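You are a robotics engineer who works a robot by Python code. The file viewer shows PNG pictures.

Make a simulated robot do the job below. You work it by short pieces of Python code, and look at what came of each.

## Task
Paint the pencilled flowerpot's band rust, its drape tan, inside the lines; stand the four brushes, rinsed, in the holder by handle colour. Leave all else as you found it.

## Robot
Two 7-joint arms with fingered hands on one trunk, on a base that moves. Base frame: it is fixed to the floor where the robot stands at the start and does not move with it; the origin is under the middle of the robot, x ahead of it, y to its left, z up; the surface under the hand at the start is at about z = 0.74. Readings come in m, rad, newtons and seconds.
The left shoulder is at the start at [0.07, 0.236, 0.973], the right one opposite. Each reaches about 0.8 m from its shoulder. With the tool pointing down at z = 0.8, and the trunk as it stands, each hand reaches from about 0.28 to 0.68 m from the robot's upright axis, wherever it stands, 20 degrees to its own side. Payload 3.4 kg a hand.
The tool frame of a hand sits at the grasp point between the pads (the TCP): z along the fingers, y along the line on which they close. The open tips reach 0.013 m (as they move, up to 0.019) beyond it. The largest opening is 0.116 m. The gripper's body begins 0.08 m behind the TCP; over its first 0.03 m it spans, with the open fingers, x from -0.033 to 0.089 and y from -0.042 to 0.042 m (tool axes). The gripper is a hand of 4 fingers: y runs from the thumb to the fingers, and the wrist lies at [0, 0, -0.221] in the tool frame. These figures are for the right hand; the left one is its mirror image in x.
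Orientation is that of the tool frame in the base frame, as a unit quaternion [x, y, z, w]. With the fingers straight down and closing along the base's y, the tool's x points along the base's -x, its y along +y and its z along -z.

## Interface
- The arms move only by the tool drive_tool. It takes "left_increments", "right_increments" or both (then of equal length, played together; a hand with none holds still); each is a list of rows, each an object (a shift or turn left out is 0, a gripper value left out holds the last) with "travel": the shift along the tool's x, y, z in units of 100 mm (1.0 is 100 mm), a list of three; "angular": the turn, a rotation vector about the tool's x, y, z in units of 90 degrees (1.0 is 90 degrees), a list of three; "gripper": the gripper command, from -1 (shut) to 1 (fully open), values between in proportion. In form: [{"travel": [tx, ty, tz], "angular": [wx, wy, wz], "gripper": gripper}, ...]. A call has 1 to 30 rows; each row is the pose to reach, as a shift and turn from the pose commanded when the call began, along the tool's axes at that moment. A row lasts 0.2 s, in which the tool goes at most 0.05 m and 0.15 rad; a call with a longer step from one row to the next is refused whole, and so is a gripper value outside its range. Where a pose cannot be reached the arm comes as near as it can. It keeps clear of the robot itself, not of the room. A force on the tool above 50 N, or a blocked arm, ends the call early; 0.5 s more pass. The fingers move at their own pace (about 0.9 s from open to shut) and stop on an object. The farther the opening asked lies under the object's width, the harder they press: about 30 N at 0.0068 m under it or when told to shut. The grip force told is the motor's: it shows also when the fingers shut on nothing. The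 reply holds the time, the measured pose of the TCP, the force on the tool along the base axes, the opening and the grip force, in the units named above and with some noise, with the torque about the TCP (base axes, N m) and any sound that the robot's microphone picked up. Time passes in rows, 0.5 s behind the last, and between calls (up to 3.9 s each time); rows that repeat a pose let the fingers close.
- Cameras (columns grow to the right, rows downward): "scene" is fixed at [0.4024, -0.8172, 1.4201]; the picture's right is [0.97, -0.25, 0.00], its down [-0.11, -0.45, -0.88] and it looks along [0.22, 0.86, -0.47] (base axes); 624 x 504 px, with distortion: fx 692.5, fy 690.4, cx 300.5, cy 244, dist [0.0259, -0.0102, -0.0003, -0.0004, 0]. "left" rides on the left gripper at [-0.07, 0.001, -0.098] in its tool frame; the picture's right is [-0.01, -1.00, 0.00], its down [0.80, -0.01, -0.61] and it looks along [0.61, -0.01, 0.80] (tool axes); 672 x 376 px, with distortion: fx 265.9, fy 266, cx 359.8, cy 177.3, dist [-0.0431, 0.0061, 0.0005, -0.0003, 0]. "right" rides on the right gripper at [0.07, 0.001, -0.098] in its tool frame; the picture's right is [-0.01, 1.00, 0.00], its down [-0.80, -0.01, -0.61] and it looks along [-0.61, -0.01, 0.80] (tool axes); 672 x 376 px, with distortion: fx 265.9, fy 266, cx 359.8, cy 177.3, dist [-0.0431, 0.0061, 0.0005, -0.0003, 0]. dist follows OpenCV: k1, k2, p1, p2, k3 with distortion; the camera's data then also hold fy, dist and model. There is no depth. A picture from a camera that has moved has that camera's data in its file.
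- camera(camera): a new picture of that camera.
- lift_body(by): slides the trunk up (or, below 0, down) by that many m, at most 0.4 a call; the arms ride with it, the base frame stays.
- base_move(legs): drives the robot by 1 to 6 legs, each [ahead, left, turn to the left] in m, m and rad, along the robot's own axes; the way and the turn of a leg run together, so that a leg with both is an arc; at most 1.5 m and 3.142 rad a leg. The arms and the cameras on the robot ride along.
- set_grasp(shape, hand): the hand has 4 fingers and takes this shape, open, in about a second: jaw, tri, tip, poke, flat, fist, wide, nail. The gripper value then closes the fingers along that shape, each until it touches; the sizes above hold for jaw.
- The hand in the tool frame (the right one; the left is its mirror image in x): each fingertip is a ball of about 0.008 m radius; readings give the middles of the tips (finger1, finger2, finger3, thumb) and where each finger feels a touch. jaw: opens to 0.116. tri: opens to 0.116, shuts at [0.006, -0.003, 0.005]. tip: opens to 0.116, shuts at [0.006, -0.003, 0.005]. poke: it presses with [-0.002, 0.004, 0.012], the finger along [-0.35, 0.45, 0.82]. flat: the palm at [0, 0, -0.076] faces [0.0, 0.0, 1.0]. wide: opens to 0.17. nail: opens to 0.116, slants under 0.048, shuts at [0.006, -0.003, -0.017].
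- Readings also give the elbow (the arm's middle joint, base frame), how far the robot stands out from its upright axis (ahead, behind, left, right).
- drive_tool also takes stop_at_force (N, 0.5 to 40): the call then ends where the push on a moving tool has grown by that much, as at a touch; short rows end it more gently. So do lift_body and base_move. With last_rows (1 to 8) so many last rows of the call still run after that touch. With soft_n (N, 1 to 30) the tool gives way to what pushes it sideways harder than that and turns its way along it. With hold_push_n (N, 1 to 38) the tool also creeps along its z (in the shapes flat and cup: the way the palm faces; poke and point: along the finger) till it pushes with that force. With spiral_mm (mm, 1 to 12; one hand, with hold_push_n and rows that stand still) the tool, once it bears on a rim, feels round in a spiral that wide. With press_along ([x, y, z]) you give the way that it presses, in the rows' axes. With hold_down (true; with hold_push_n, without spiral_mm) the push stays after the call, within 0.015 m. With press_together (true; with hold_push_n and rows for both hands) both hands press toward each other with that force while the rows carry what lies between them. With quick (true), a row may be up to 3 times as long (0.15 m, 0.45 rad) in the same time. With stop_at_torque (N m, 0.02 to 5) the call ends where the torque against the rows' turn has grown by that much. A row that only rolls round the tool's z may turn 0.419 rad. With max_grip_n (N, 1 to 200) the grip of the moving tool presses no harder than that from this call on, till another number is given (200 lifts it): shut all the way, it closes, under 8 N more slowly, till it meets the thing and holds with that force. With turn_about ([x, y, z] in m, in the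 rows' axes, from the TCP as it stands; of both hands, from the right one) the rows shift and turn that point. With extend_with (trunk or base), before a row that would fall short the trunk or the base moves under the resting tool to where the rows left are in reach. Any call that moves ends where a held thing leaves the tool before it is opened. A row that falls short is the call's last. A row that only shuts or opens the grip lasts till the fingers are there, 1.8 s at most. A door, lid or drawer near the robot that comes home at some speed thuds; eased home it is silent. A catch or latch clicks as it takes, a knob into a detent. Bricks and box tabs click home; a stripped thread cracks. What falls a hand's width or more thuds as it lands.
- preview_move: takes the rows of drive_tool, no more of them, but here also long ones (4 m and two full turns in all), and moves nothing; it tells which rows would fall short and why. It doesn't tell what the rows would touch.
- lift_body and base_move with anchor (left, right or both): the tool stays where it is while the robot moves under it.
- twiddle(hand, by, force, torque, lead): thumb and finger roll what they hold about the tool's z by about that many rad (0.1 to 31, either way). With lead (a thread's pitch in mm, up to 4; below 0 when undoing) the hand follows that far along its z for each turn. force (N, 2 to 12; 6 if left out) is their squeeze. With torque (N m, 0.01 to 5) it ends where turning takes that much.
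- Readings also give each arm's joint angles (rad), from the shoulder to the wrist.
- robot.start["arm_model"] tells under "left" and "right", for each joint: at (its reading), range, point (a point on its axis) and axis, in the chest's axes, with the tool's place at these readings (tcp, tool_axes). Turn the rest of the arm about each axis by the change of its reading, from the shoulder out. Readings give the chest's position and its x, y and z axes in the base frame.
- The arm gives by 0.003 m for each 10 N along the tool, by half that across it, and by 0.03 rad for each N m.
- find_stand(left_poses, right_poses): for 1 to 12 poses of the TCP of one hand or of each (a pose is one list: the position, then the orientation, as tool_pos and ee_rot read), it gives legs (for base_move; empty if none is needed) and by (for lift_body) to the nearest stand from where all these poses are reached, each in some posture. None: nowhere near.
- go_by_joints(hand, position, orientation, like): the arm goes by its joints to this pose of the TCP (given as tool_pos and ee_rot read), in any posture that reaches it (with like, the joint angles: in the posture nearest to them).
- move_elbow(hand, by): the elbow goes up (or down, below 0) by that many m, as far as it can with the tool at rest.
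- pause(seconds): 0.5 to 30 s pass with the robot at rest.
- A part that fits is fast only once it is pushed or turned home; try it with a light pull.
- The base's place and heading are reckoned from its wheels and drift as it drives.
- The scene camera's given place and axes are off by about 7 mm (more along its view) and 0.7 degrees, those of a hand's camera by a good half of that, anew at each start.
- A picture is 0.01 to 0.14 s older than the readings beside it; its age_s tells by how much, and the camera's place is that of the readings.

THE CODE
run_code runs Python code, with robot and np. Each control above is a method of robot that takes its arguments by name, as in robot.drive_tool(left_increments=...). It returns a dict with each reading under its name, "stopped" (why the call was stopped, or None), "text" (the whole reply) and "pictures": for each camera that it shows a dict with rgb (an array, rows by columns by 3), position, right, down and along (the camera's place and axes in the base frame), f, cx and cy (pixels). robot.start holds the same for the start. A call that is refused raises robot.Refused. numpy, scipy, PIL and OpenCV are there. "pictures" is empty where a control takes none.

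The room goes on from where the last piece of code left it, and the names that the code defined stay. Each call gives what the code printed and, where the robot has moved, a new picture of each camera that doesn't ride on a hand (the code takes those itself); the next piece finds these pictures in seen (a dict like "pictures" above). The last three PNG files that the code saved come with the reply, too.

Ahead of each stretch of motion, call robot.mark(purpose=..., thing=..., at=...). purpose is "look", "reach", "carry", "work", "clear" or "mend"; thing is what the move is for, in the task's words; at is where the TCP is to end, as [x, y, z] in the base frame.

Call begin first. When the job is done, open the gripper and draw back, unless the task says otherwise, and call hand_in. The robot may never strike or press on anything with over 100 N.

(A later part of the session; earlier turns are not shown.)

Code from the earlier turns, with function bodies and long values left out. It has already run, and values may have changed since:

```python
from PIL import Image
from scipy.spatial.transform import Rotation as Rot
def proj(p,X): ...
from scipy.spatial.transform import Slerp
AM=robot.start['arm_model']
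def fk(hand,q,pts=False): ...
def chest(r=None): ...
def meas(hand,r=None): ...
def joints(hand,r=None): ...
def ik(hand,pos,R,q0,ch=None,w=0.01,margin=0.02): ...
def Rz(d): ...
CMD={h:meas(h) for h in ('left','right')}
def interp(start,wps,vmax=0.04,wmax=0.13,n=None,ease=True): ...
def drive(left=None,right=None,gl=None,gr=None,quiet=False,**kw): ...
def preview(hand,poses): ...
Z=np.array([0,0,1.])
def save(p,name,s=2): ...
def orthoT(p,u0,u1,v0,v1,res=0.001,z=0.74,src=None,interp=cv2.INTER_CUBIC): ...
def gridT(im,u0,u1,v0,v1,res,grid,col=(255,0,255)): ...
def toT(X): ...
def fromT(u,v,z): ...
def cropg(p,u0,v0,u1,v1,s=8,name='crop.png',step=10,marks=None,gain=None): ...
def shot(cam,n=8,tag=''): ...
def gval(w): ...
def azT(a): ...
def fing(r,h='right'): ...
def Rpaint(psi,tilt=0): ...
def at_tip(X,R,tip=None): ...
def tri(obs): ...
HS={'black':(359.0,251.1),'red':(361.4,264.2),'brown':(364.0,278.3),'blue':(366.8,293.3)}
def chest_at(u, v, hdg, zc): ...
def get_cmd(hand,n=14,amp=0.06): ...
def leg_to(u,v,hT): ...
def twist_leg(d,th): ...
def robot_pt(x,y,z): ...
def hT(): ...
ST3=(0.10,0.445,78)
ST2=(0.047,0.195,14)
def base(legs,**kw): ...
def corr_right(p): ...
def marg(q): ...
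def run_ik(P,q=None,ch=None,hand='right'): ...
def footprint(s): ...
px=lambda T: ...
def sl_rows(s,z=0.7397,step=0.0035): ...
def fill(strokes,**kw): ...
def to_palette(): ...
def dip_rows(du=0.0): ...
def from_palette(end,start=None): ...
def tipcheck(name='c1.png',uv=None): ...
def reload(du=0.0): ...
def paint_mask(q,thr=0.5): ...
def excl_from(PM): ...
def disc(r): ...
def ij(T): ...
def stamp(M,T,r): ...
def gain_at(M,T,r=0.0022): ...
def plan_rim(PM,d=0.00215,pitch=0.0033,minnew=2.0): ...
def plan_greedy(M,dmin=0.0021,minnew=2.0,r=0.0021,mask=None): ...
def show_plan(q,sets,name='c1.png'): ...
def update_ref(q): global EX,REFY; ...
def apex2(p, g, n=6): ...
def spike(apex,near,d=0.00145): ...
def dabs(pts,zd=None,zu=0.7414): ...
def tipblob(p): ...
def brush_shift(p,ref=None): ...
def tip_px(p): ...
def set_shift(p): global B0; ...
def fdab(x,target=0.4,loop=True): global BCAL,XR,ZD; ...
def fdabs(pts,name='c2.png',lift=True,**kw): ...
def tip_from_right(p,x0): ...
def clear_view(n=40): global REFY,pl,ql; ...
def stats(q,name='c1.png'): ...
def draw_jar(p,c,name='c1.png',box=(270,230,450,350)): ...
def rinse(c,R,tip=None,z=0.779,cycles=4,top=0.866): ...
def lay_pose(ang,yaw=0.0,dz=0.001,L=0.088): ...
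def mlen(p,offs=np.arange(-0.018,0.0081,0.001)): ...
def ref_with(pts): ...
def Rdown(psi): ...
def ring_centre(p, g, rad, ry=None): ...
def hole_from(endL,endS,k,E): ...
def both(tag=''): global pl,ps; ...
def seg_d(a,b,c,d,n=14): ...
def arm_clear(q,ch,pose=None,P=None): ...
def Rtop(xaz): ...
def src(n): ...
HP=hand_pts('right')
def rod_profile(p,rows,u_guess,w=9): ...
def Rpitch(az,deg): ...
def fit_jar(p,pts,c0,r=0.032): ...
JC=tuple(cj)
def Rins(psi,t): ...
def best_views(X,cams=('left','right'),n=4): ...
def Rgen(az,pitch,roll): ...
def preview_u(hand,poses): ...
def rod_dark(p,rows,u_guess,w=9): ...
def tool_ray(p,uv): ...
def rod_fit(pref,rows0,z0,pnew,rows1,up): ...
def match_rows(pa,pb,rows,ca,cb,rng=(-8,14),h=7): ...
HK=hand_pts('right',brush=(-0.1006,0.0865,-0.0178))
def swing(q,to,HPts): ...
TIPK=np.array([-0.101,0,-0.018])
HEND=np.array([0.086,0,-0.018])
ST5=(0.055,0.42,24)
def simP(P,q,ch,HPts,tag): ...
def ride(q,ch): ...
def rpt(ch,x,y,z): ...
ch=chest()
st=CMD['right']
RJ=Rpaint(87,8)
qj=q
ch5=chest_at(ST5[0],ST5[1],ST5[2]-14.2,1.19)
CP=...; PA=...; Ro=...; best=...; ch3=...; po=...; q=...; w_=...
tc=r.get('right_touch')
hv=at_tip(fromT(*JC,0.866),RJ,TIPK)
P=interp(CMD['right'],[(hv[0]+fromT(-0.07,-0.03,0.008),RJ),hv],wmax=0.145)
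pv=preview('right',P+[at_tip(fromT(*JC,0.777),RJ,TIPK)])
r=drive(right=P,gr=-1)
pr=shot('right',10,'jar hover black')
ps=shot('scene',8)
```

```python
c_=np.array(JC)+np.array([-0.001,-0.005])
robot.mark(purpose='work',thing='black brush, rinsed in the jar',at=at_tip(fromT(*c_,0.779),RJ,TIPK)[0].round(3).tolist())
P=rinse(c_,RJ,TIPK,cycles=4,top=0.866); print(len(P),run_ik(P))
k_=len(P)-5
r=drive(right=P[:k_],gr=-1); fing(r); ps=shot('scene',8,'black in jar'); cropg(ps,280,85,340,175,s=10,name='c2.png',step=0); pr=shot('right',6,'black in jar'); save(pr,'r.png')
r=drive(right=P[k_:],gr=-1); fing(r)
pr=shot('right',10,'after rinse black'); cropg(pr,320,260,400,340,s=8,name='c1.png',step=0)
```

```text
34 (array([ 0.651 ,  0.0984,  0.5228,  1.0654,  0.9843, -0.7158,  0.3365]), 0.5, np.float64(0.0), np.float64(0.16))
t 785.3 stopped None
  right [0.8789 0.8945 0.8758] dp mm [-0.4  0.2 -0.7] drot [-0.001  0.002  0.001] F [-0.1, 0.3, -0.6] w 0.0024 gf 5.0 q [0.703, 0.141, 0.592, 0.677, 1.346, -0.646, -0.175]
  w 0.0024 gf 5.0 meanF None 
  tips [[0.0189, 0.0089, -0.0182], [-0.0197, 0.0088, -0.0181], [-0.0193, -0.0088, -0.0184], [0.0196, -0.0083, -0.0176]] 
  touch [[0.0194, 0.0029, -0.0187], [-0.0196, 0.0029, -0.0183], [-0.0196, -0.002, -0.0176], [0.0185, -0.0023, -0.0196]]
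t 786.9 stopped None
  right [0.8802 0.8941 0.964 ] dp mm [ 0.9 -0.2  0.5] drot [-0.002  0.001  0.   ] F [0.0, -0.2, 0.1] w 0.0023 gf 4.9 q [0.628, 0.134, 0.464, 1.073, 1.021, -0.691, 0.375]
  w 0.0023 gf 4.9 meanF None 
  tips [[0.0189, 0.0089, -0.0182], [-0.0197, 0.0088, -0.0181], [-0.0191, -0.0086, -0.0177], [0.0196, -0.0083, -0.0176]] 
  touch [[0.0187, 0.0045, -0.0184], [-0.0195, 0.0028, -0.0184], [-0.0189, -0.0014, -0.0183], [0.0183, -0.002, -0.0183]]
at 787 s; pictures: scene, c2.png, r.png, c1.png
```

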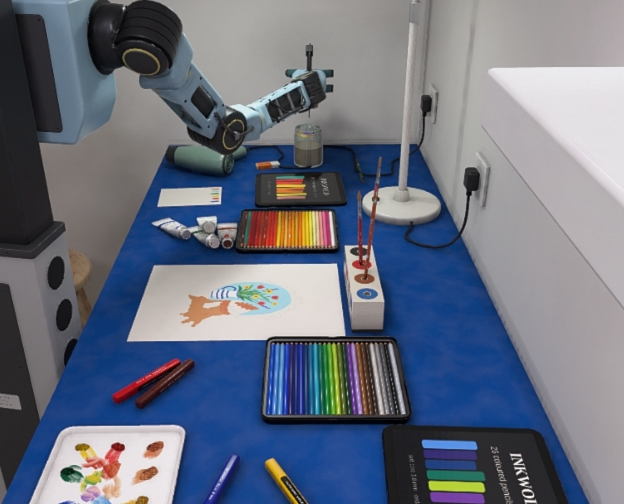

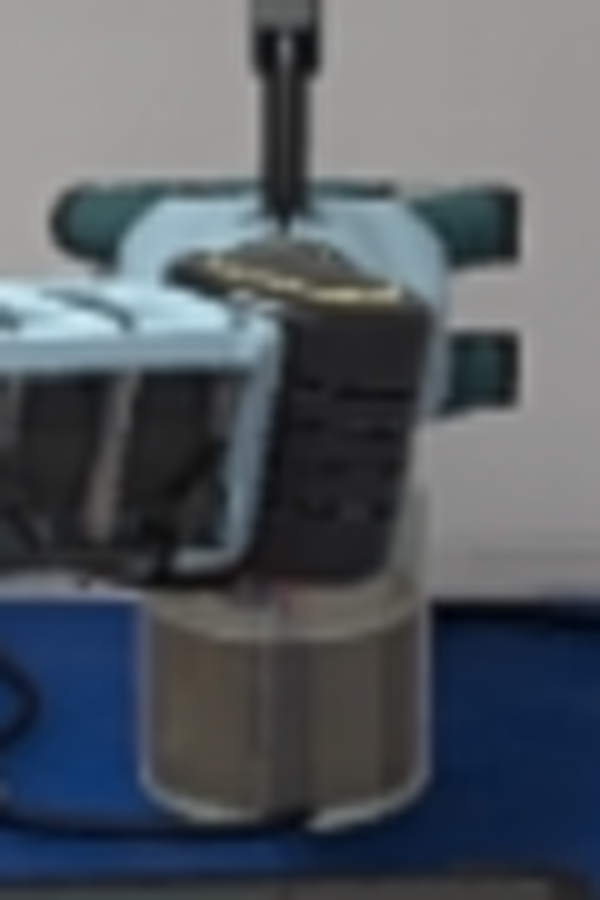

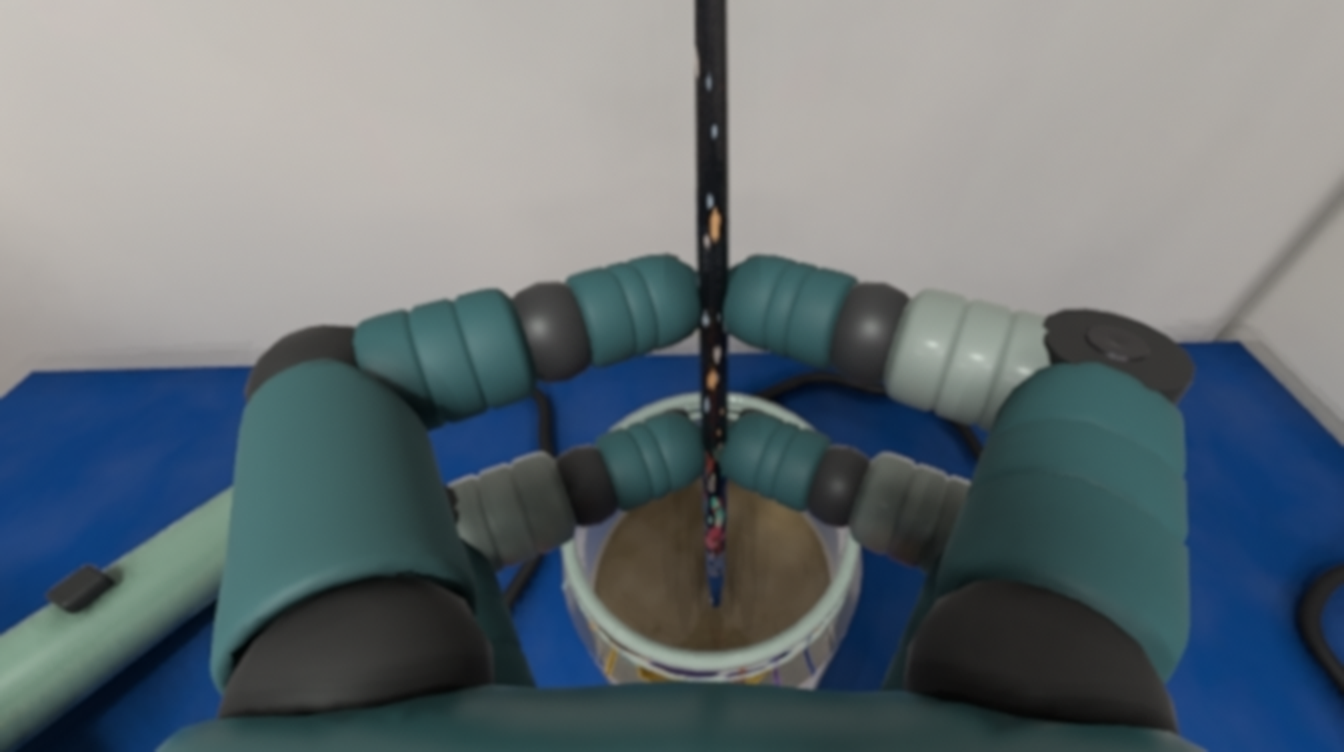

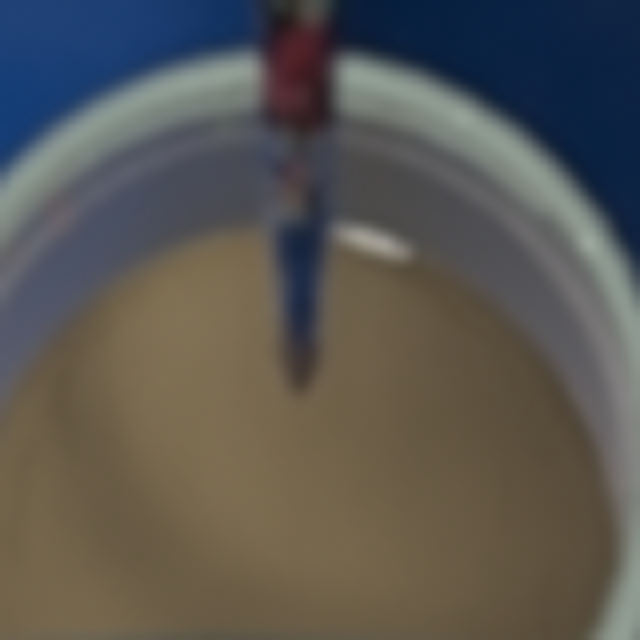

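```python
st=CMD['right']; ch=chest(); sel=None
for (x,y,z,yaw,mz,mp,myaw) in [(0.50,-0.17,1.0,-22,1.03,8,72),(0.50,-0.15,1.02,-25,1.04,8,70),(0.50,-0.20,1.0,-15,1.03,8,75)]:
    CP2=(robot_pt(x,y,z),Rdown(hT()+yaw)); m_=st[0]*0.45+CP2[0]*0.55; m_[2]=mz
    P=interp(st,[(m_,Rpaint(myaw,mp)@Rz(-90)),CP2],wmax=0.145); q=simP(P,joints('right'),ch,HK,'roll'); w_,ch5,po=swing(q,ST5,HK); pv=preview_u('right',P); print(w_,np.round(toT(po[0]),2),pv[:150])
    if pv.startswith('every') and min(w_.values())>0.04: sel=P; break
RI=Rdown(-17)
robot.mark(purpose='carry',thing='black brush',at=at_tip(fromT(0.70,0.446,0.765),RI,HEND)[0].round(3).tolist())
if sel:
    r=drive(right=sel,gr=-1); fing(r)
    if not r['stopped']:
        r=base([twist_leg(*leg_to(*ST5))]); fing(r); CMD['right']=get_cmd('right')[:2]
    pl=shot('left',12,'holder black'); ps=shot('scene',12,'holder black'); pr=shot('right',6,'holder black'); save(pl,'l.png')
```

```text
roll 23 [-0.17  0.1  -0.56  2.14 -1.33 -1.   -0.45] mg 0.32 e 0.0000 dq 0.14 {'red': 0.277, 'brown': 0.298, 'pole': 0.152} elb [0.35 0.44 0.92]
{'red': 0.137, 'brown': 0.16, 'pole': 0.296} [0.58 0.46 1.  ] every row is in reach
right fingertips at the last pose, as now bent (base frame): [[0.565, 0.768, 0.981], [0.565, 0.768, 1.019], [0.576, 0.756, 1.019
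t 792.8 stopped None
  right [0.5837 0.7731 0.9994] dp mm [-0.5 -0.5 -0.6] drot [-0.002 -0.002  0.004] F [0.2, 0.1, -0.7] w 0.0026 gf 4.9 q [-0.183, 0.091, -0.553, 2.149, -1.328, -0.984, -0.457]
  w 0.0026 gf 4.9 meanF None 
  tips [[0.0189, 0.0089, -0.0182], [-0.0197, 0.0088, -0.0181], [-0.0191, -0.0086, -0.0177], [0.0196, -0.0083, -0.0176]] 
  touch [[0.0179, 0.0035, -0.0195], [-0.0191, 0.0031, -0.0183], [-0.0187, -0.0021, -0.0182], [0.0181, -0.0018, -0.0197]]
t 795.6 stopped None
  left [0.6148 0.5702 0.9954] dp mm [5.1 1.7 0.5] drot [-0.     0.001  0.006] F [-0.7, -0.1, -1.4] w 0.1157 gf 0.1 q [0.052, 0.639, -0.264, 1.911, 2.026, -0.75, 0.253]
  right [0.6773 0.3164 1.0007] dp mm [ 2.2 -3.9  0.7] drot [-0.004  0.002  0.   ] F [0.6, 0.1, 0.7] w 0.0026 gf 4.7 q [-0.182, 0.091, -0.552, 2.149, -1.325, -0.984, -0.459]
robot T [0.0508 0.4197 0.    ] heading 24.914310768946393 [0.1547, 0.3962, 1.1889]
  w 0.0026 gf 4.7 meanF None 
  tips [[0.0189, 0.0089, -0.0182], [-0.0197, 0.0088, -0.0181], [-0.0191, -0.0086, -0.0177], [0.0196, -0.0083, -0.0176]] 
  touch [[0.0179, 0.0024, -0.0203], [-0.0185, 0.0037, -0.0183], [-0.0191, -0.0025, -0.0181], [0.0182, -0.0018, -0.02]]
at 796 s; pictures: scene, l.png
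```

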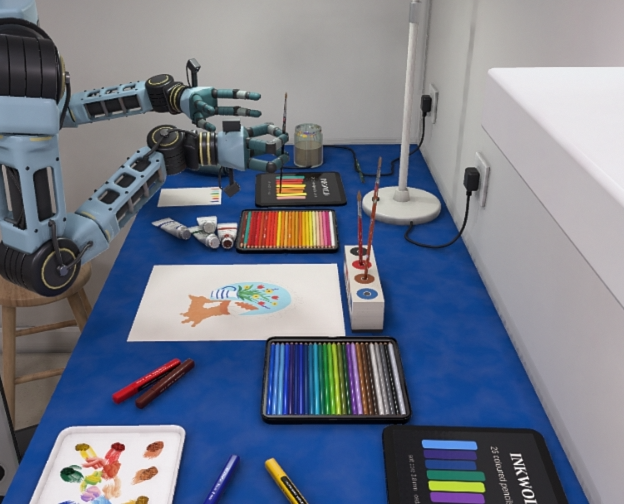

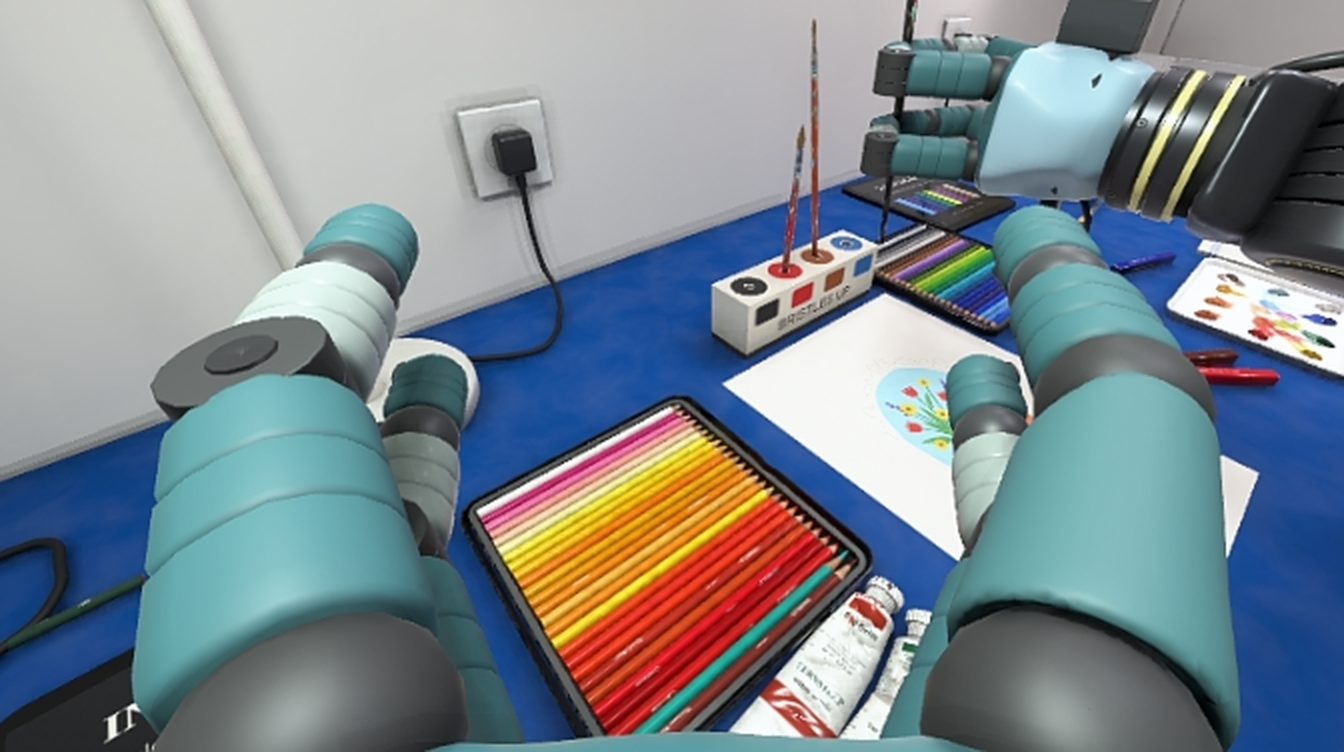

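```python
pm,Rm_=meas('right'); E=pm+Rm_@HEND; eL=proj(pl,E); eS=proj(ps,E); tS=proj(ps,pm+Rm_@TIPK); print(eL,eS,tS)
def cc(p,c,w=20,h0=35,h1=20,s=12): return cropg(p,int(c[0])-w,int(c[1])-h0,int(c[0])+w,int(c[1])+h1,s=s,name='a.png',step=5)
Image.fromarray(np.hstack([cc(pl,eL),cc(ps,eS),cc(ps,tS,h0=15,h1=40)])).save('c1.png')
HL={k:ring_centre(pl,g,10.5,6) for k,g in dict(black=(374,143),red=(392.5,135),brown=(408,128),blue=(423,121.5)).items()}; print(HL)
cropg(pl,355,105,445,165,s=14,name='c2.png',step=10,marks=list(HL.values()))
cropg(pr,335,260,380,330,s=10,name='c3.png',step=5)
```

```text
[440.1509 118.0337] [284.1693 191.6305] [283.0242  90.5514]
{'black': array([374.0339, 142.7818]), 'red': array([392.0823, 134.4928]), 'brown': array([407.6379, 127.4527]), 'blue': array([424.369 , 119.9379])}
at 796 s; pictures: c1.png, c2.png, c3.png
```

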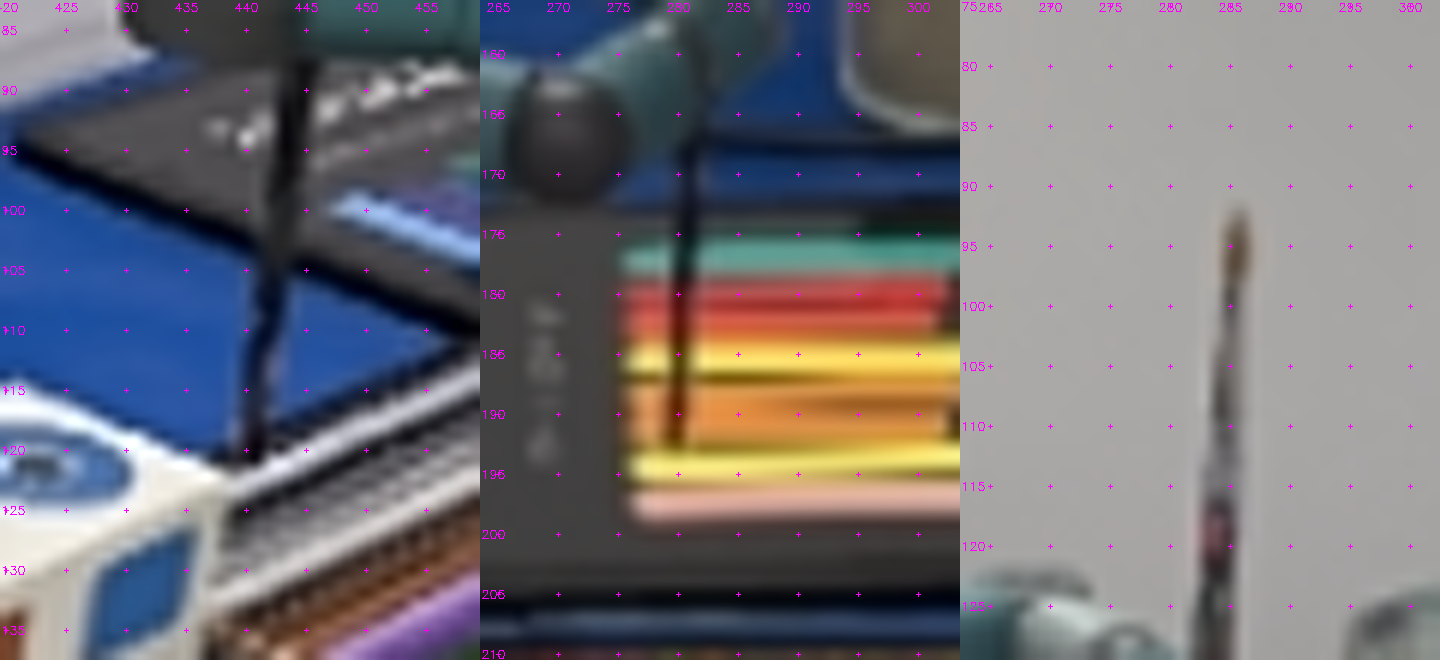

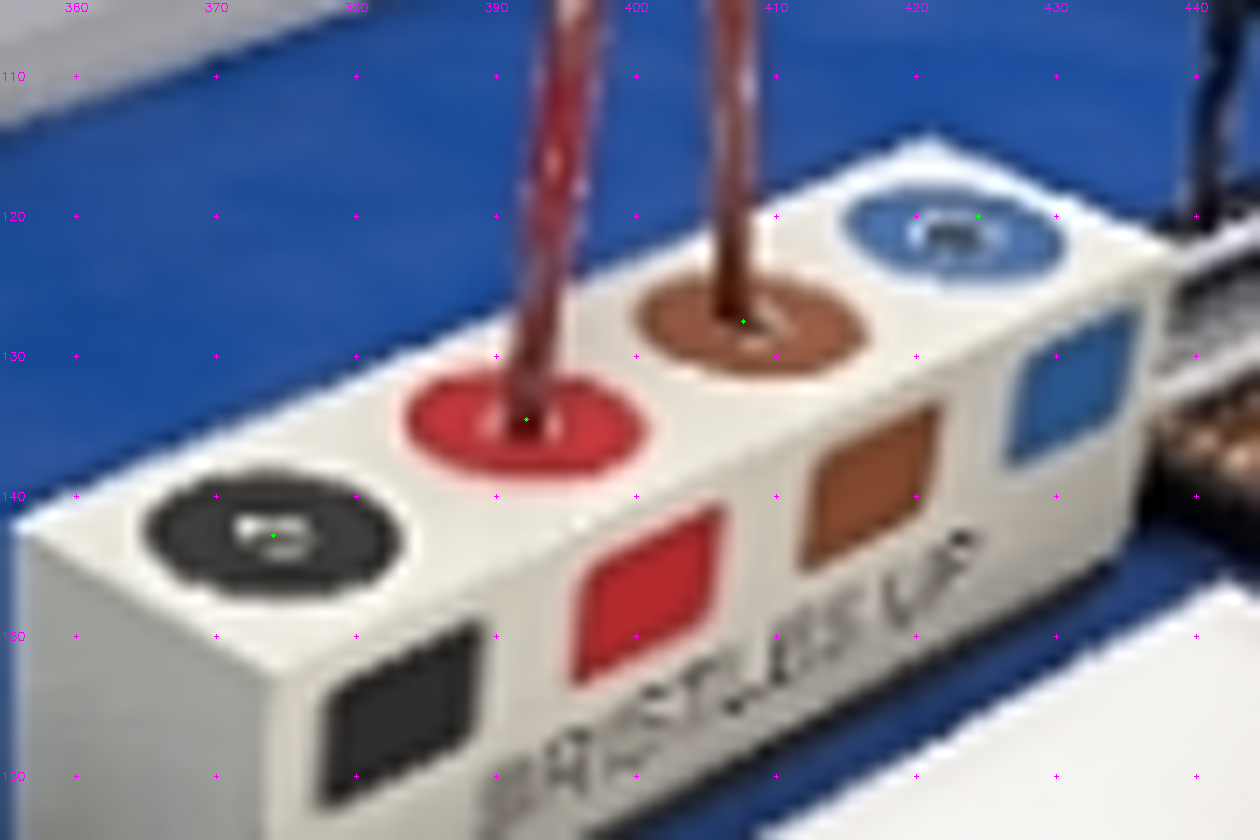

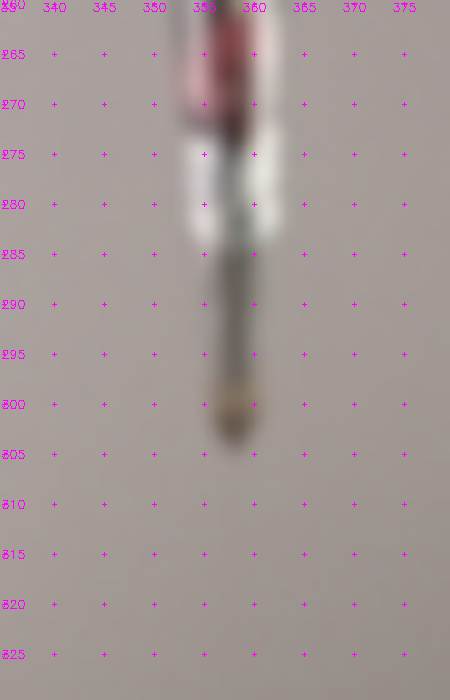

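```python
X,e=tri([(pl,(440.2,120.5)),(ps,(279.8,192.7))]); print('end tri',toT(X),e,'in tool',Rm_.T@(X-pm))
Xh,e=tri([(pl,HL['black']),(ps,HS['black'])]); print('hole tri',toT(Xh),e)
tilt=4.5; HEND=np.array([0.0865,0,-0.018-0.1055*np.tan(np.radians(4.0))])
offs=X-(pm+Rm_@HEND); print('offset',toT(offs)); HEND[2]-=0.001
tgt=Xh-offs*np.array([1,1,0]); tgt[2]=0.811; print(toT(tgt))
RI=Rins(-17,tilt); hov=at_tip(tgt,RI,HEND); STAND={'red':((0.70,0.395),0.95),'brown':((0.712,0.36),1.02)}
P=interp(CMD['right'],[(hov[0]+fromT(-0.022,0.007,0.028),RI),hov],vmax=0.036)
q=simP(P+[(hov[0]-Z*0.05,RI)],joints('right'),chest(),HK,'ins'); pv=preview('right',P+[(hov[0]-Z*0.05,RI)]); print(pv[:160], 'low',(hov[0][2]-0.05+HP[:,:3]@RI[2]-HP[:,3]).min().round(3))
```

```text
end tri [0.5551 0.4755 0.9125] [array([1.5, 1.4]), array([ 1.2, -0.8])] in tool [ 0.0883  0.0043 -0.0236]
hole tri [0.7024 0.4504 0.804 ] [array([0.9, 1. ]), array([ 1. , -0.9])]
offset [ 0.0015  0.0043 -0.0018]
[0.7009 0.4461 0.811 ]
ins 7 [ 0.34 -0.   -0.46  0.99 -1.63 -1.17  0.33] mg 0.40 e 0.0000 dq 0.25 {'red': 0.013, 'brown': 0.046, 'pole': 0.276} elb [0.31 0.3  0.94]
every row is in reach
right fingertips at the last pose, as now bent (base frame): [[0.796, 0.266, 0.829], [0.794, 0.268, 0.867], [0.785, 0.253, 0.867], [0.787, low 0.751
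at 796 s; pictures: scene
```

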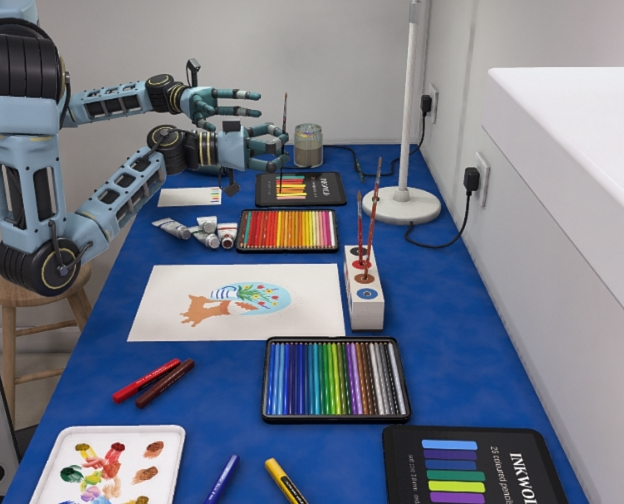

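```python
r=drive(right=P,gr=-1); fing(r)
KEY='black'; both('black hover2')
pm,Rm_=meas('right'); E=pm+Rm_@HEND; print('E',toT(E),proj(pl,E),proj(ps,E))
```

```text
t 797.4 stopped None
  right [0.8049 0.2503 0.8977] dp mm [-0.7 -0.1 -1.6] drot [0.001 0.003 0.001] F [0.8, -0.3, 0.6] w 0.0022 gf 4.6 q [0.264, 0.0, -0.398, 1.257, -1.59, -1.119, 0.117]
  w 0.0022 gf 4.6 meanF None 
  tips [[0.0189, 0.0089, -0.0182], [-0.0197, 0.0088, -0.0181], [-0.0191, -0.0086, -0.0177], [0.0196, -0.0083, -0.0176]] 
  touch [[0.0184, 0.0035, -0.0196], [-0.0189, 0.0031, -0.0182], [-0.0187, -0.0014, -0.0187], [0.0175, -0.0012, -0.0201]]
E [0.6999 0.4458 0.8095] [376.8317 140.8043] [358.9741 248.8593]
at 797 s; pictures: scene, c1.png
```

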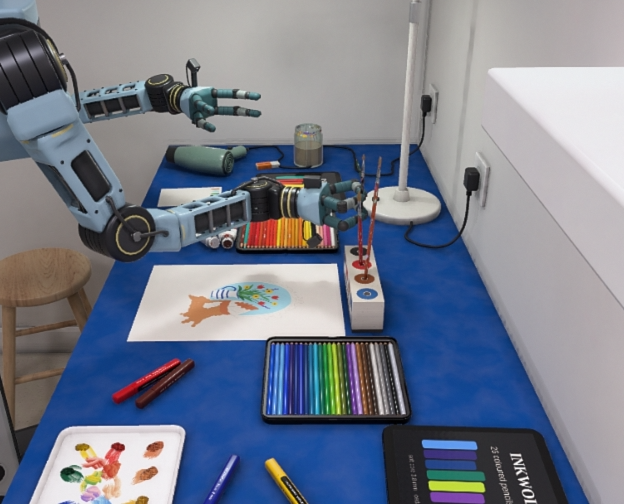

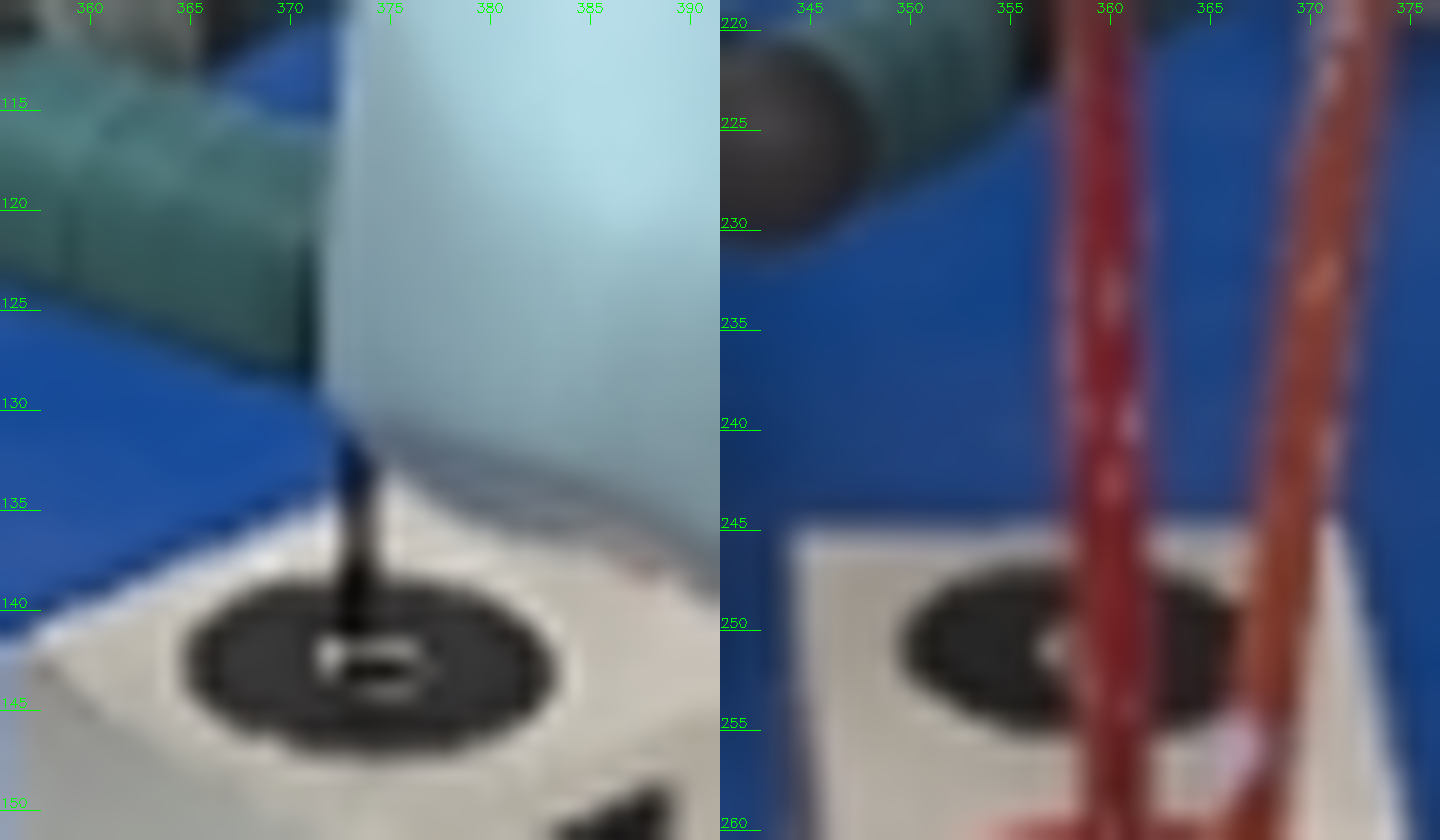

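```python
p,R=CMD['right']; p=p+fromT(-0.0016,-0.001,0)
P=[(p-Z*dz,R) for dz in (0.0,0.005,0.014,0.027,0.039,0.046)]
r=drive(right=P,gr=-1); fing(r); print(r['right_moment'])
pl=shot('left',12,'black in'); ps=shot('scene',12,'black in'); pr=shot('right',8,'black in'); save(pr,'r.png'); cropg(ps,310,150,400,300,s=7,name='c1.png',step=0); cropg(pl,330,50,450,190,s=7,name='c2.png',step=0)
```

```text
t 799.1 stopped None
  right [0.8024 0.2499 0.8549] dp mm [-1.4  0.1  1.6] drot [0.    0.002 0.002] F [-0.3, 0.6, -0.8] w 0.0022 gf 4.9 q [0.302, -0.002, -0.433, 1.058, -1.642, -1.154, 0.297]
  w 0.0022 gf 4.9 meanF None 
  tips [[0.0189, 0.0089, -0.0182], [-0.0197, 0.0088, -0.0181], [-0.0191, -0.0086, -0.0177], [0.0196, -0.0083, -0.0176]] 
  touch [[0.0176, 0.0039, -0.021], [-0.0196, 0.0033, -0.0181], [-0.0194, -0.0019, -0.0181], [0.0185, -0.0012, -0.0196]]
[0.01, 0.0, 0.02]
at 799 s; pictures: scene, r.png, c1.png, c2.png
```

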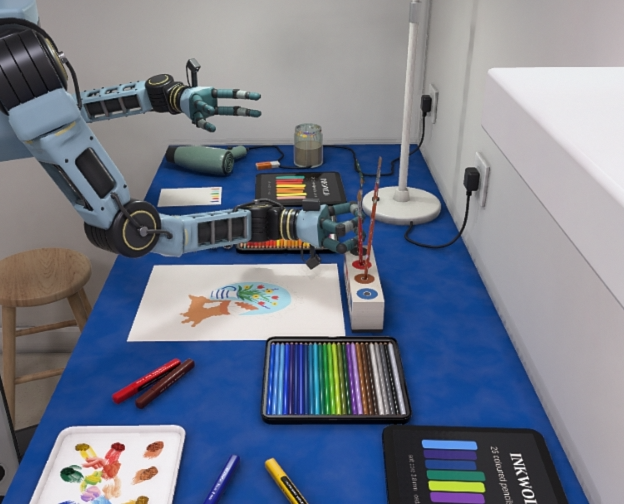

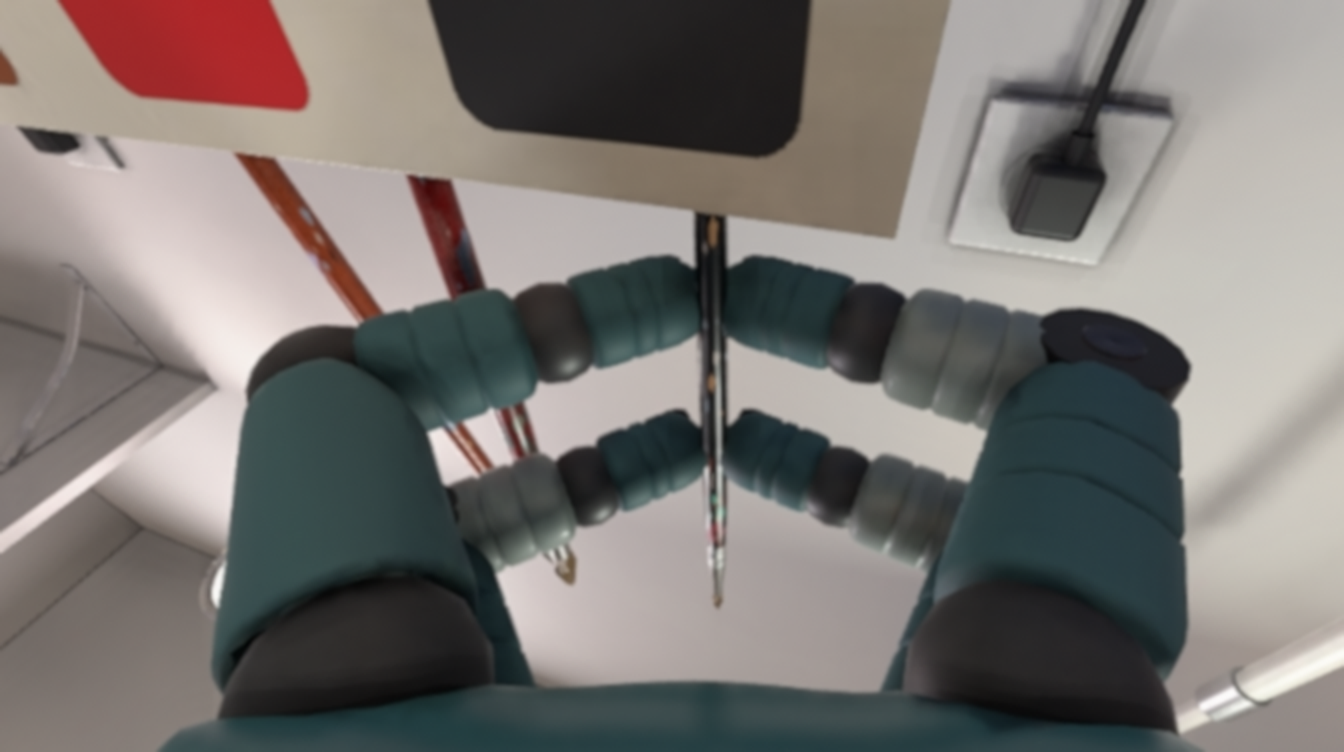

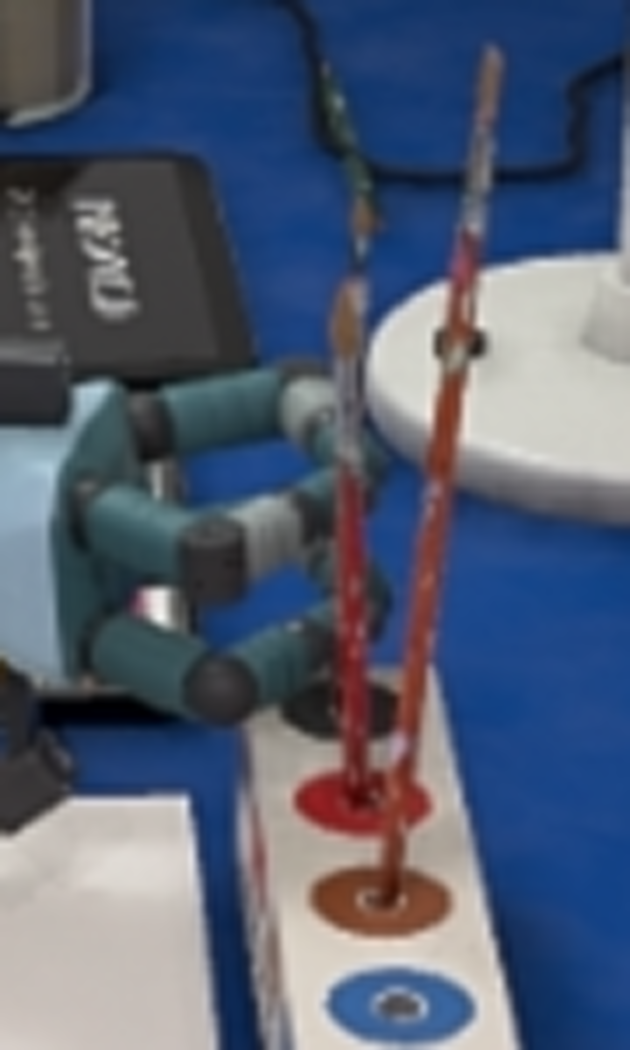

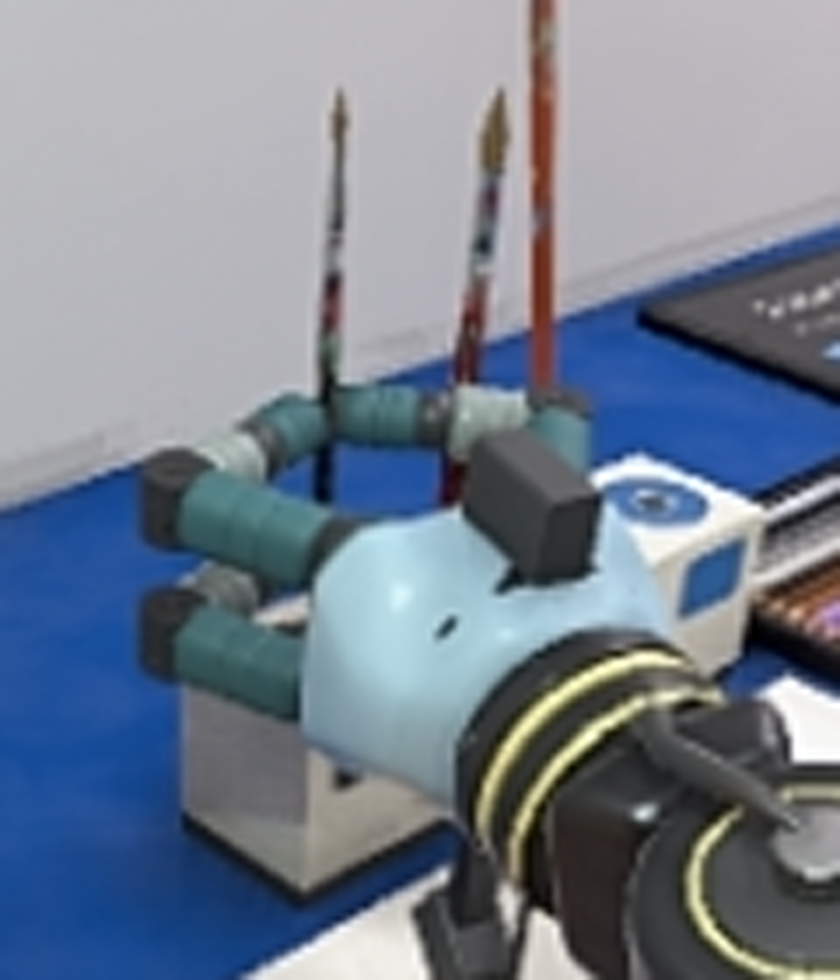

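```python
p,R=CMD['right']; back=p-azT(-17)*0.10+Z*0.05
robot.mark(purpose='clear',thing='black brush',at=back.round(3).tolist())
P=[(p,R)]*2+interp((p,R),[(p-azT(-17)*0.035+Z*0.004,R),(back,Rins(-12,-5))],vmax=0.032)
print(preview('right',P)[:40])
r=drive(right=P,gr=gval(0.019)); fing(r); print(r['text'][-120:])
pl=shot('left',12,'black stands'); ps=shot('scene',12,'black stands'); pr=shot('right',8,'black stands'); save(pl,'l.png'); cropg(ps,320,140,420,340,s=5,name='c1.png',step=0)
im=Image.fromarray(pr['rgb'][::-1,::-1].copy()); im.resize((im.width*2,im.height*2),Image.LANCZOS).save('r.png')
```

```text
every row is in reach
right fingertips a
t 801.7 stopped None
  right [0.7174 0.3    0.9042] dp mm [-0.9 -1.6  0.9] drot [ 0.     0.001 -0.003] F [0.6, -0.1, 0.0] w 0.0198 gf 0.0 q [-0.035, -0.063, -0.475, 1.691, -1.489, -1.129, -0.173]
  w 0.0198 gf 0.0 meanF None 
  tips [[0.0194, 0.0183, -0.0182], [-0.0196, 0.0175, -0.0179], [-0.019, -0.018, -0.0185], [0.0191, -0.0178, -0.0185]] 
  touch None
ion: [0.1556, 0.3964, 1.1891]
chest axes: [[0.9823, 0.1871, -0.0019], [-0.1871, 0.9823, -0.0008], [0.0017, 0.0011, 1.0]]
at 802 s; pictures: scene, l.png, c1.png, r.png
```

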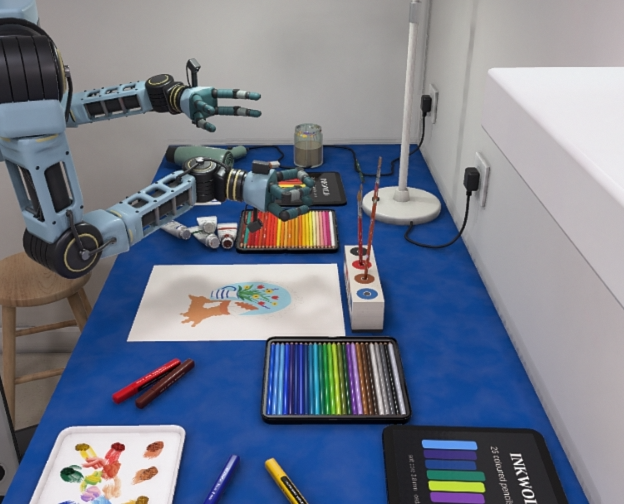

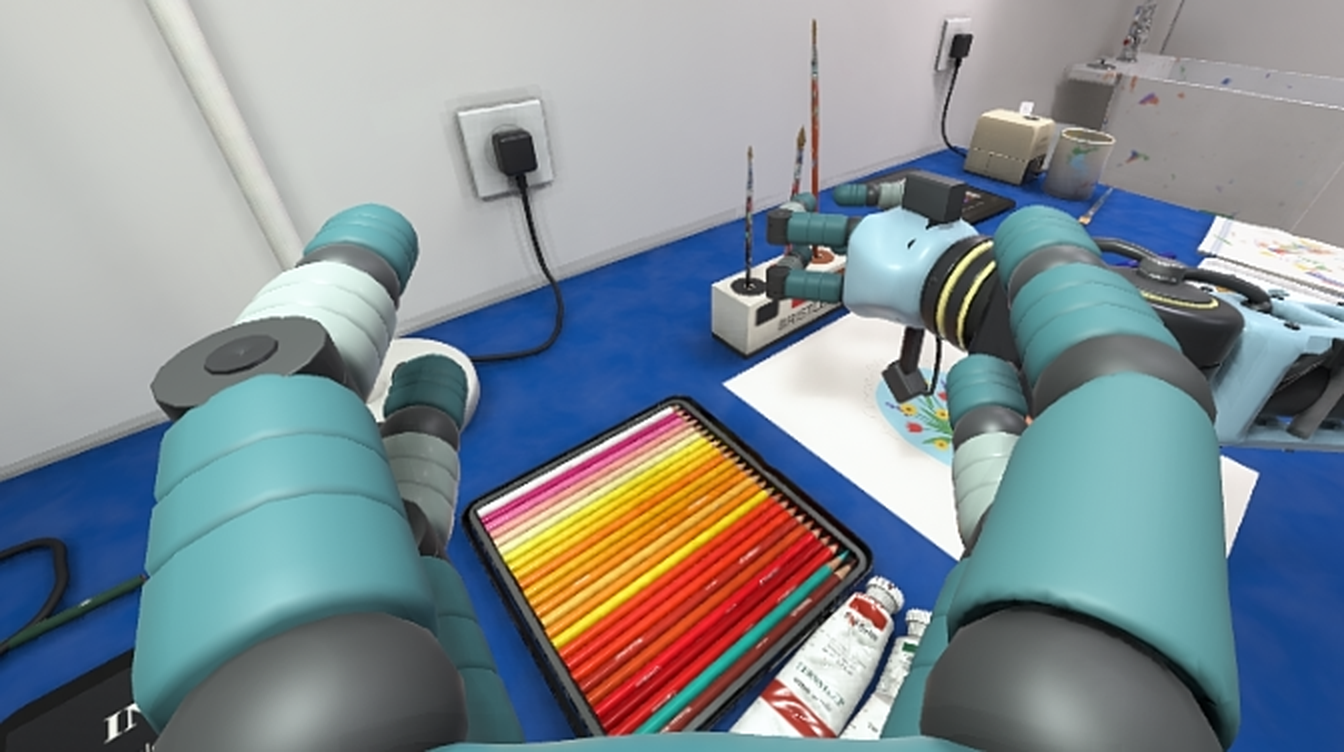

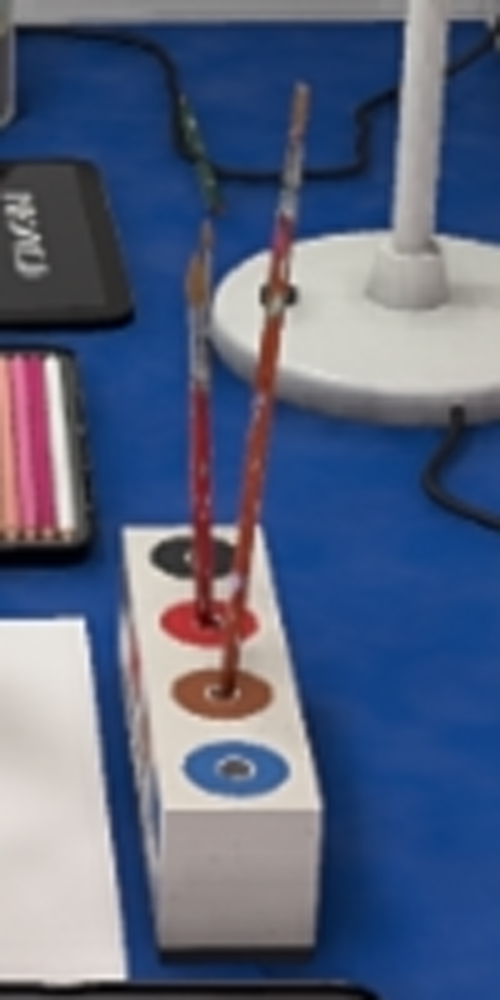

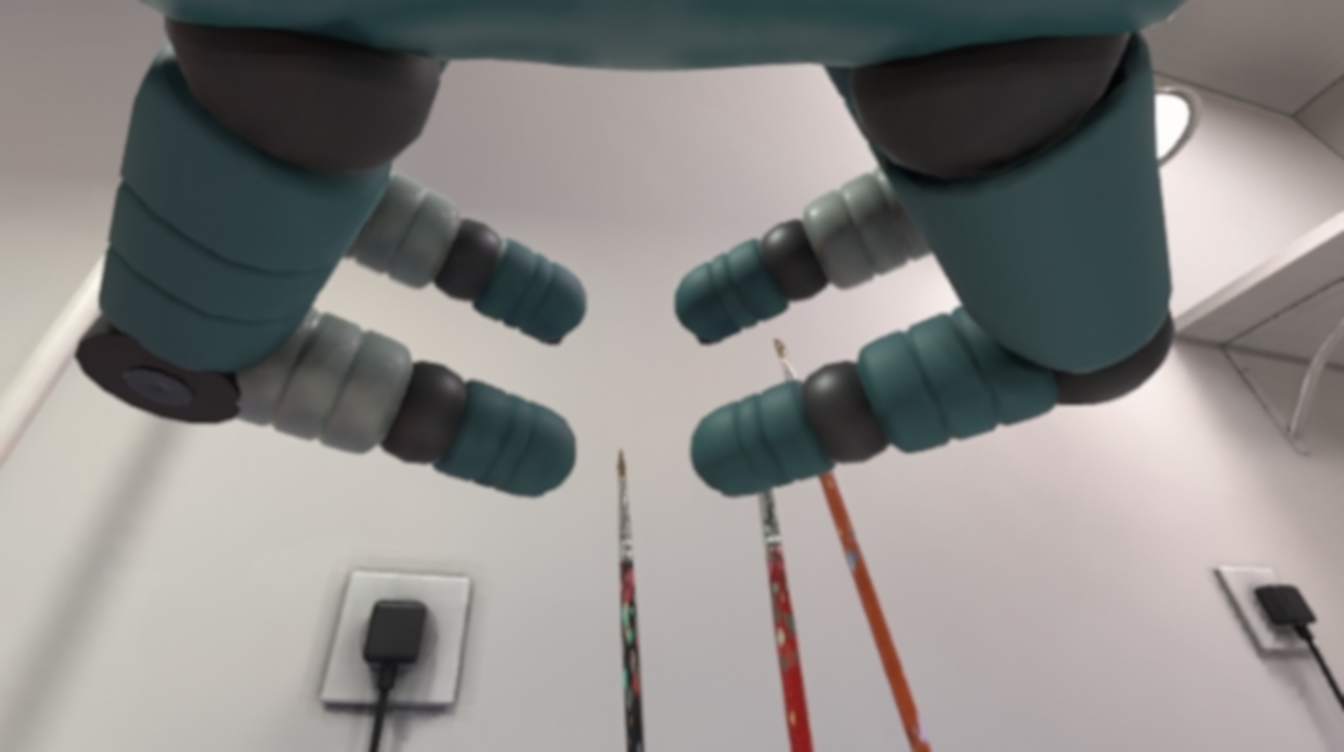

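```python
X,e=tri([(pl,(375,73)),(ps,(361.3,184.3))]); print('black tip',toT(X),e)
X,e=tri([(pl,(407,9.5)),(ps,(380,156.5))]); print('brown tip',toT(X),e)
X,e=tri([(pl,(401,62.5)),(ps,(359.3,190.5))]); print('red tip',toT(X),e)
STAND={'red':((0.695,0.39),0.95),'brown':((0.705,0.352),1.02),'black':((0.70,0.447),0.94)}
w_,ch2,po=swing(joints('right'),ST2,HP); print(w_,toT(po[0]))
robot.mark(purpose='reach',thing='blue brush',at=fromT(0.595,-0.205,0.731).round(3).tolist())
r=base([twist_leg(*leg_to(*ST2))]); CMD['right']=get_cmd('right')[:2]
st=CMD['right']; RU=Rtop(96); Ro=Slerp([0,1],Rot.from_matrix([st[1],RU]))
P=interp(st,[(fromT(0.595,-0.04,0.86),Ro(0.55).as_matrix()),(fromT(0.580,-0.185,0.795),RU)],wmax=0.145); q=simP(P+[(fromT(0.595,-0.205,0.731),RU)],joints('right'),chest(),HP,'to blue'); pv=preview('right',P+[(fromT(0.595,-0.205,0.731),RU)]); print(pv[:120], min((p[2]+HP[:,:3]@R[2]-HP[:,3]).min() for p,R in P))
if pv.startswith('every'):
    r=drive(right=P,gr=gval(0.023))
pr=shot('right',10,'blue pre'); save(pr,'r.png')
box=(0.50,0.76,-0.42,-0.10)
Image.fromarray(gridT(orthoT(corr_right(pr),*box,res=0.0003,z=0.7445),*box,0.0003,0.025)).save('c1.png')
```

```text
black tip [0.7011 0.4569 0.9372] [array([0.7, 1.1]), array([ 0.7, -0.9])]
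brown tip [0.7208 0.3704 1.0224] [array([0.4, 1. ]), array([ 0.5, -0.9])]
red tip [0.6931 0.4044 0.9476] [array([0.6, 1. ]), array([ 0.7, -0.9])]
{'red': 0.073, 'brown': 0.082, 'black': 0.08, 'pole': 0.324} [0.6114 0.1287 0.9051]
t 803.8 stopped None
  left [0.5791 0.2648 0.9938] dp mm [ 2.8  2.4 -1.1] drot [ 0.001 -0.     0.001] F [0.2, 0.9, -1.0] w 0.1157 gf 0.1 q [0.051, 0.641, -0.264, 1.915, 2.026, -0.749, 0.253]
  right [ 0.6294 -0.0199  0.9037] dp mm [-3.2  0.3  0.4] drot [-0.003  0.    -0.004] F [0.1, 0.1, 0.1] w 0.0198 gf 0.1 q [-0.035, -0.063, -0.475, 1.691, -1.491, -1.129, -0.173]
robot T [0.0478 0.1955 0.    ] heading 14.028112661460753 [0.097, 0.1819, 1.1892]
to blue 15 [ 0.52  0.19  0.82  1.11 -0.25 -1.61 -0.67] mg 0.16 e 0.0000 dq 0.31 {'red': 0.203, 'brown': 0.176, 'black': 0.257, 'pole': 0.603} elb [ 0.33 -0.05  0.97]
every row is in reach
right fingertips at the last pose, as now bent (base frame): [[0.546, -0.328, 0.749], [0.541, -0.3 0.804
t 807.2 stopped None
  right [ 0.5164 -0.3211  0.7958] dp mm [-0.5  0.5  0.8] drot [0.005 0.004 0.004] F [-0.1, -0.6, 1.1] w 0.0236 gf 0.1 q [0.489, 0.106, 0.787, 1.431, -0.279, -1.85, -0.696]
at 807 s; pictures: scene, r.png, c1.png
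```

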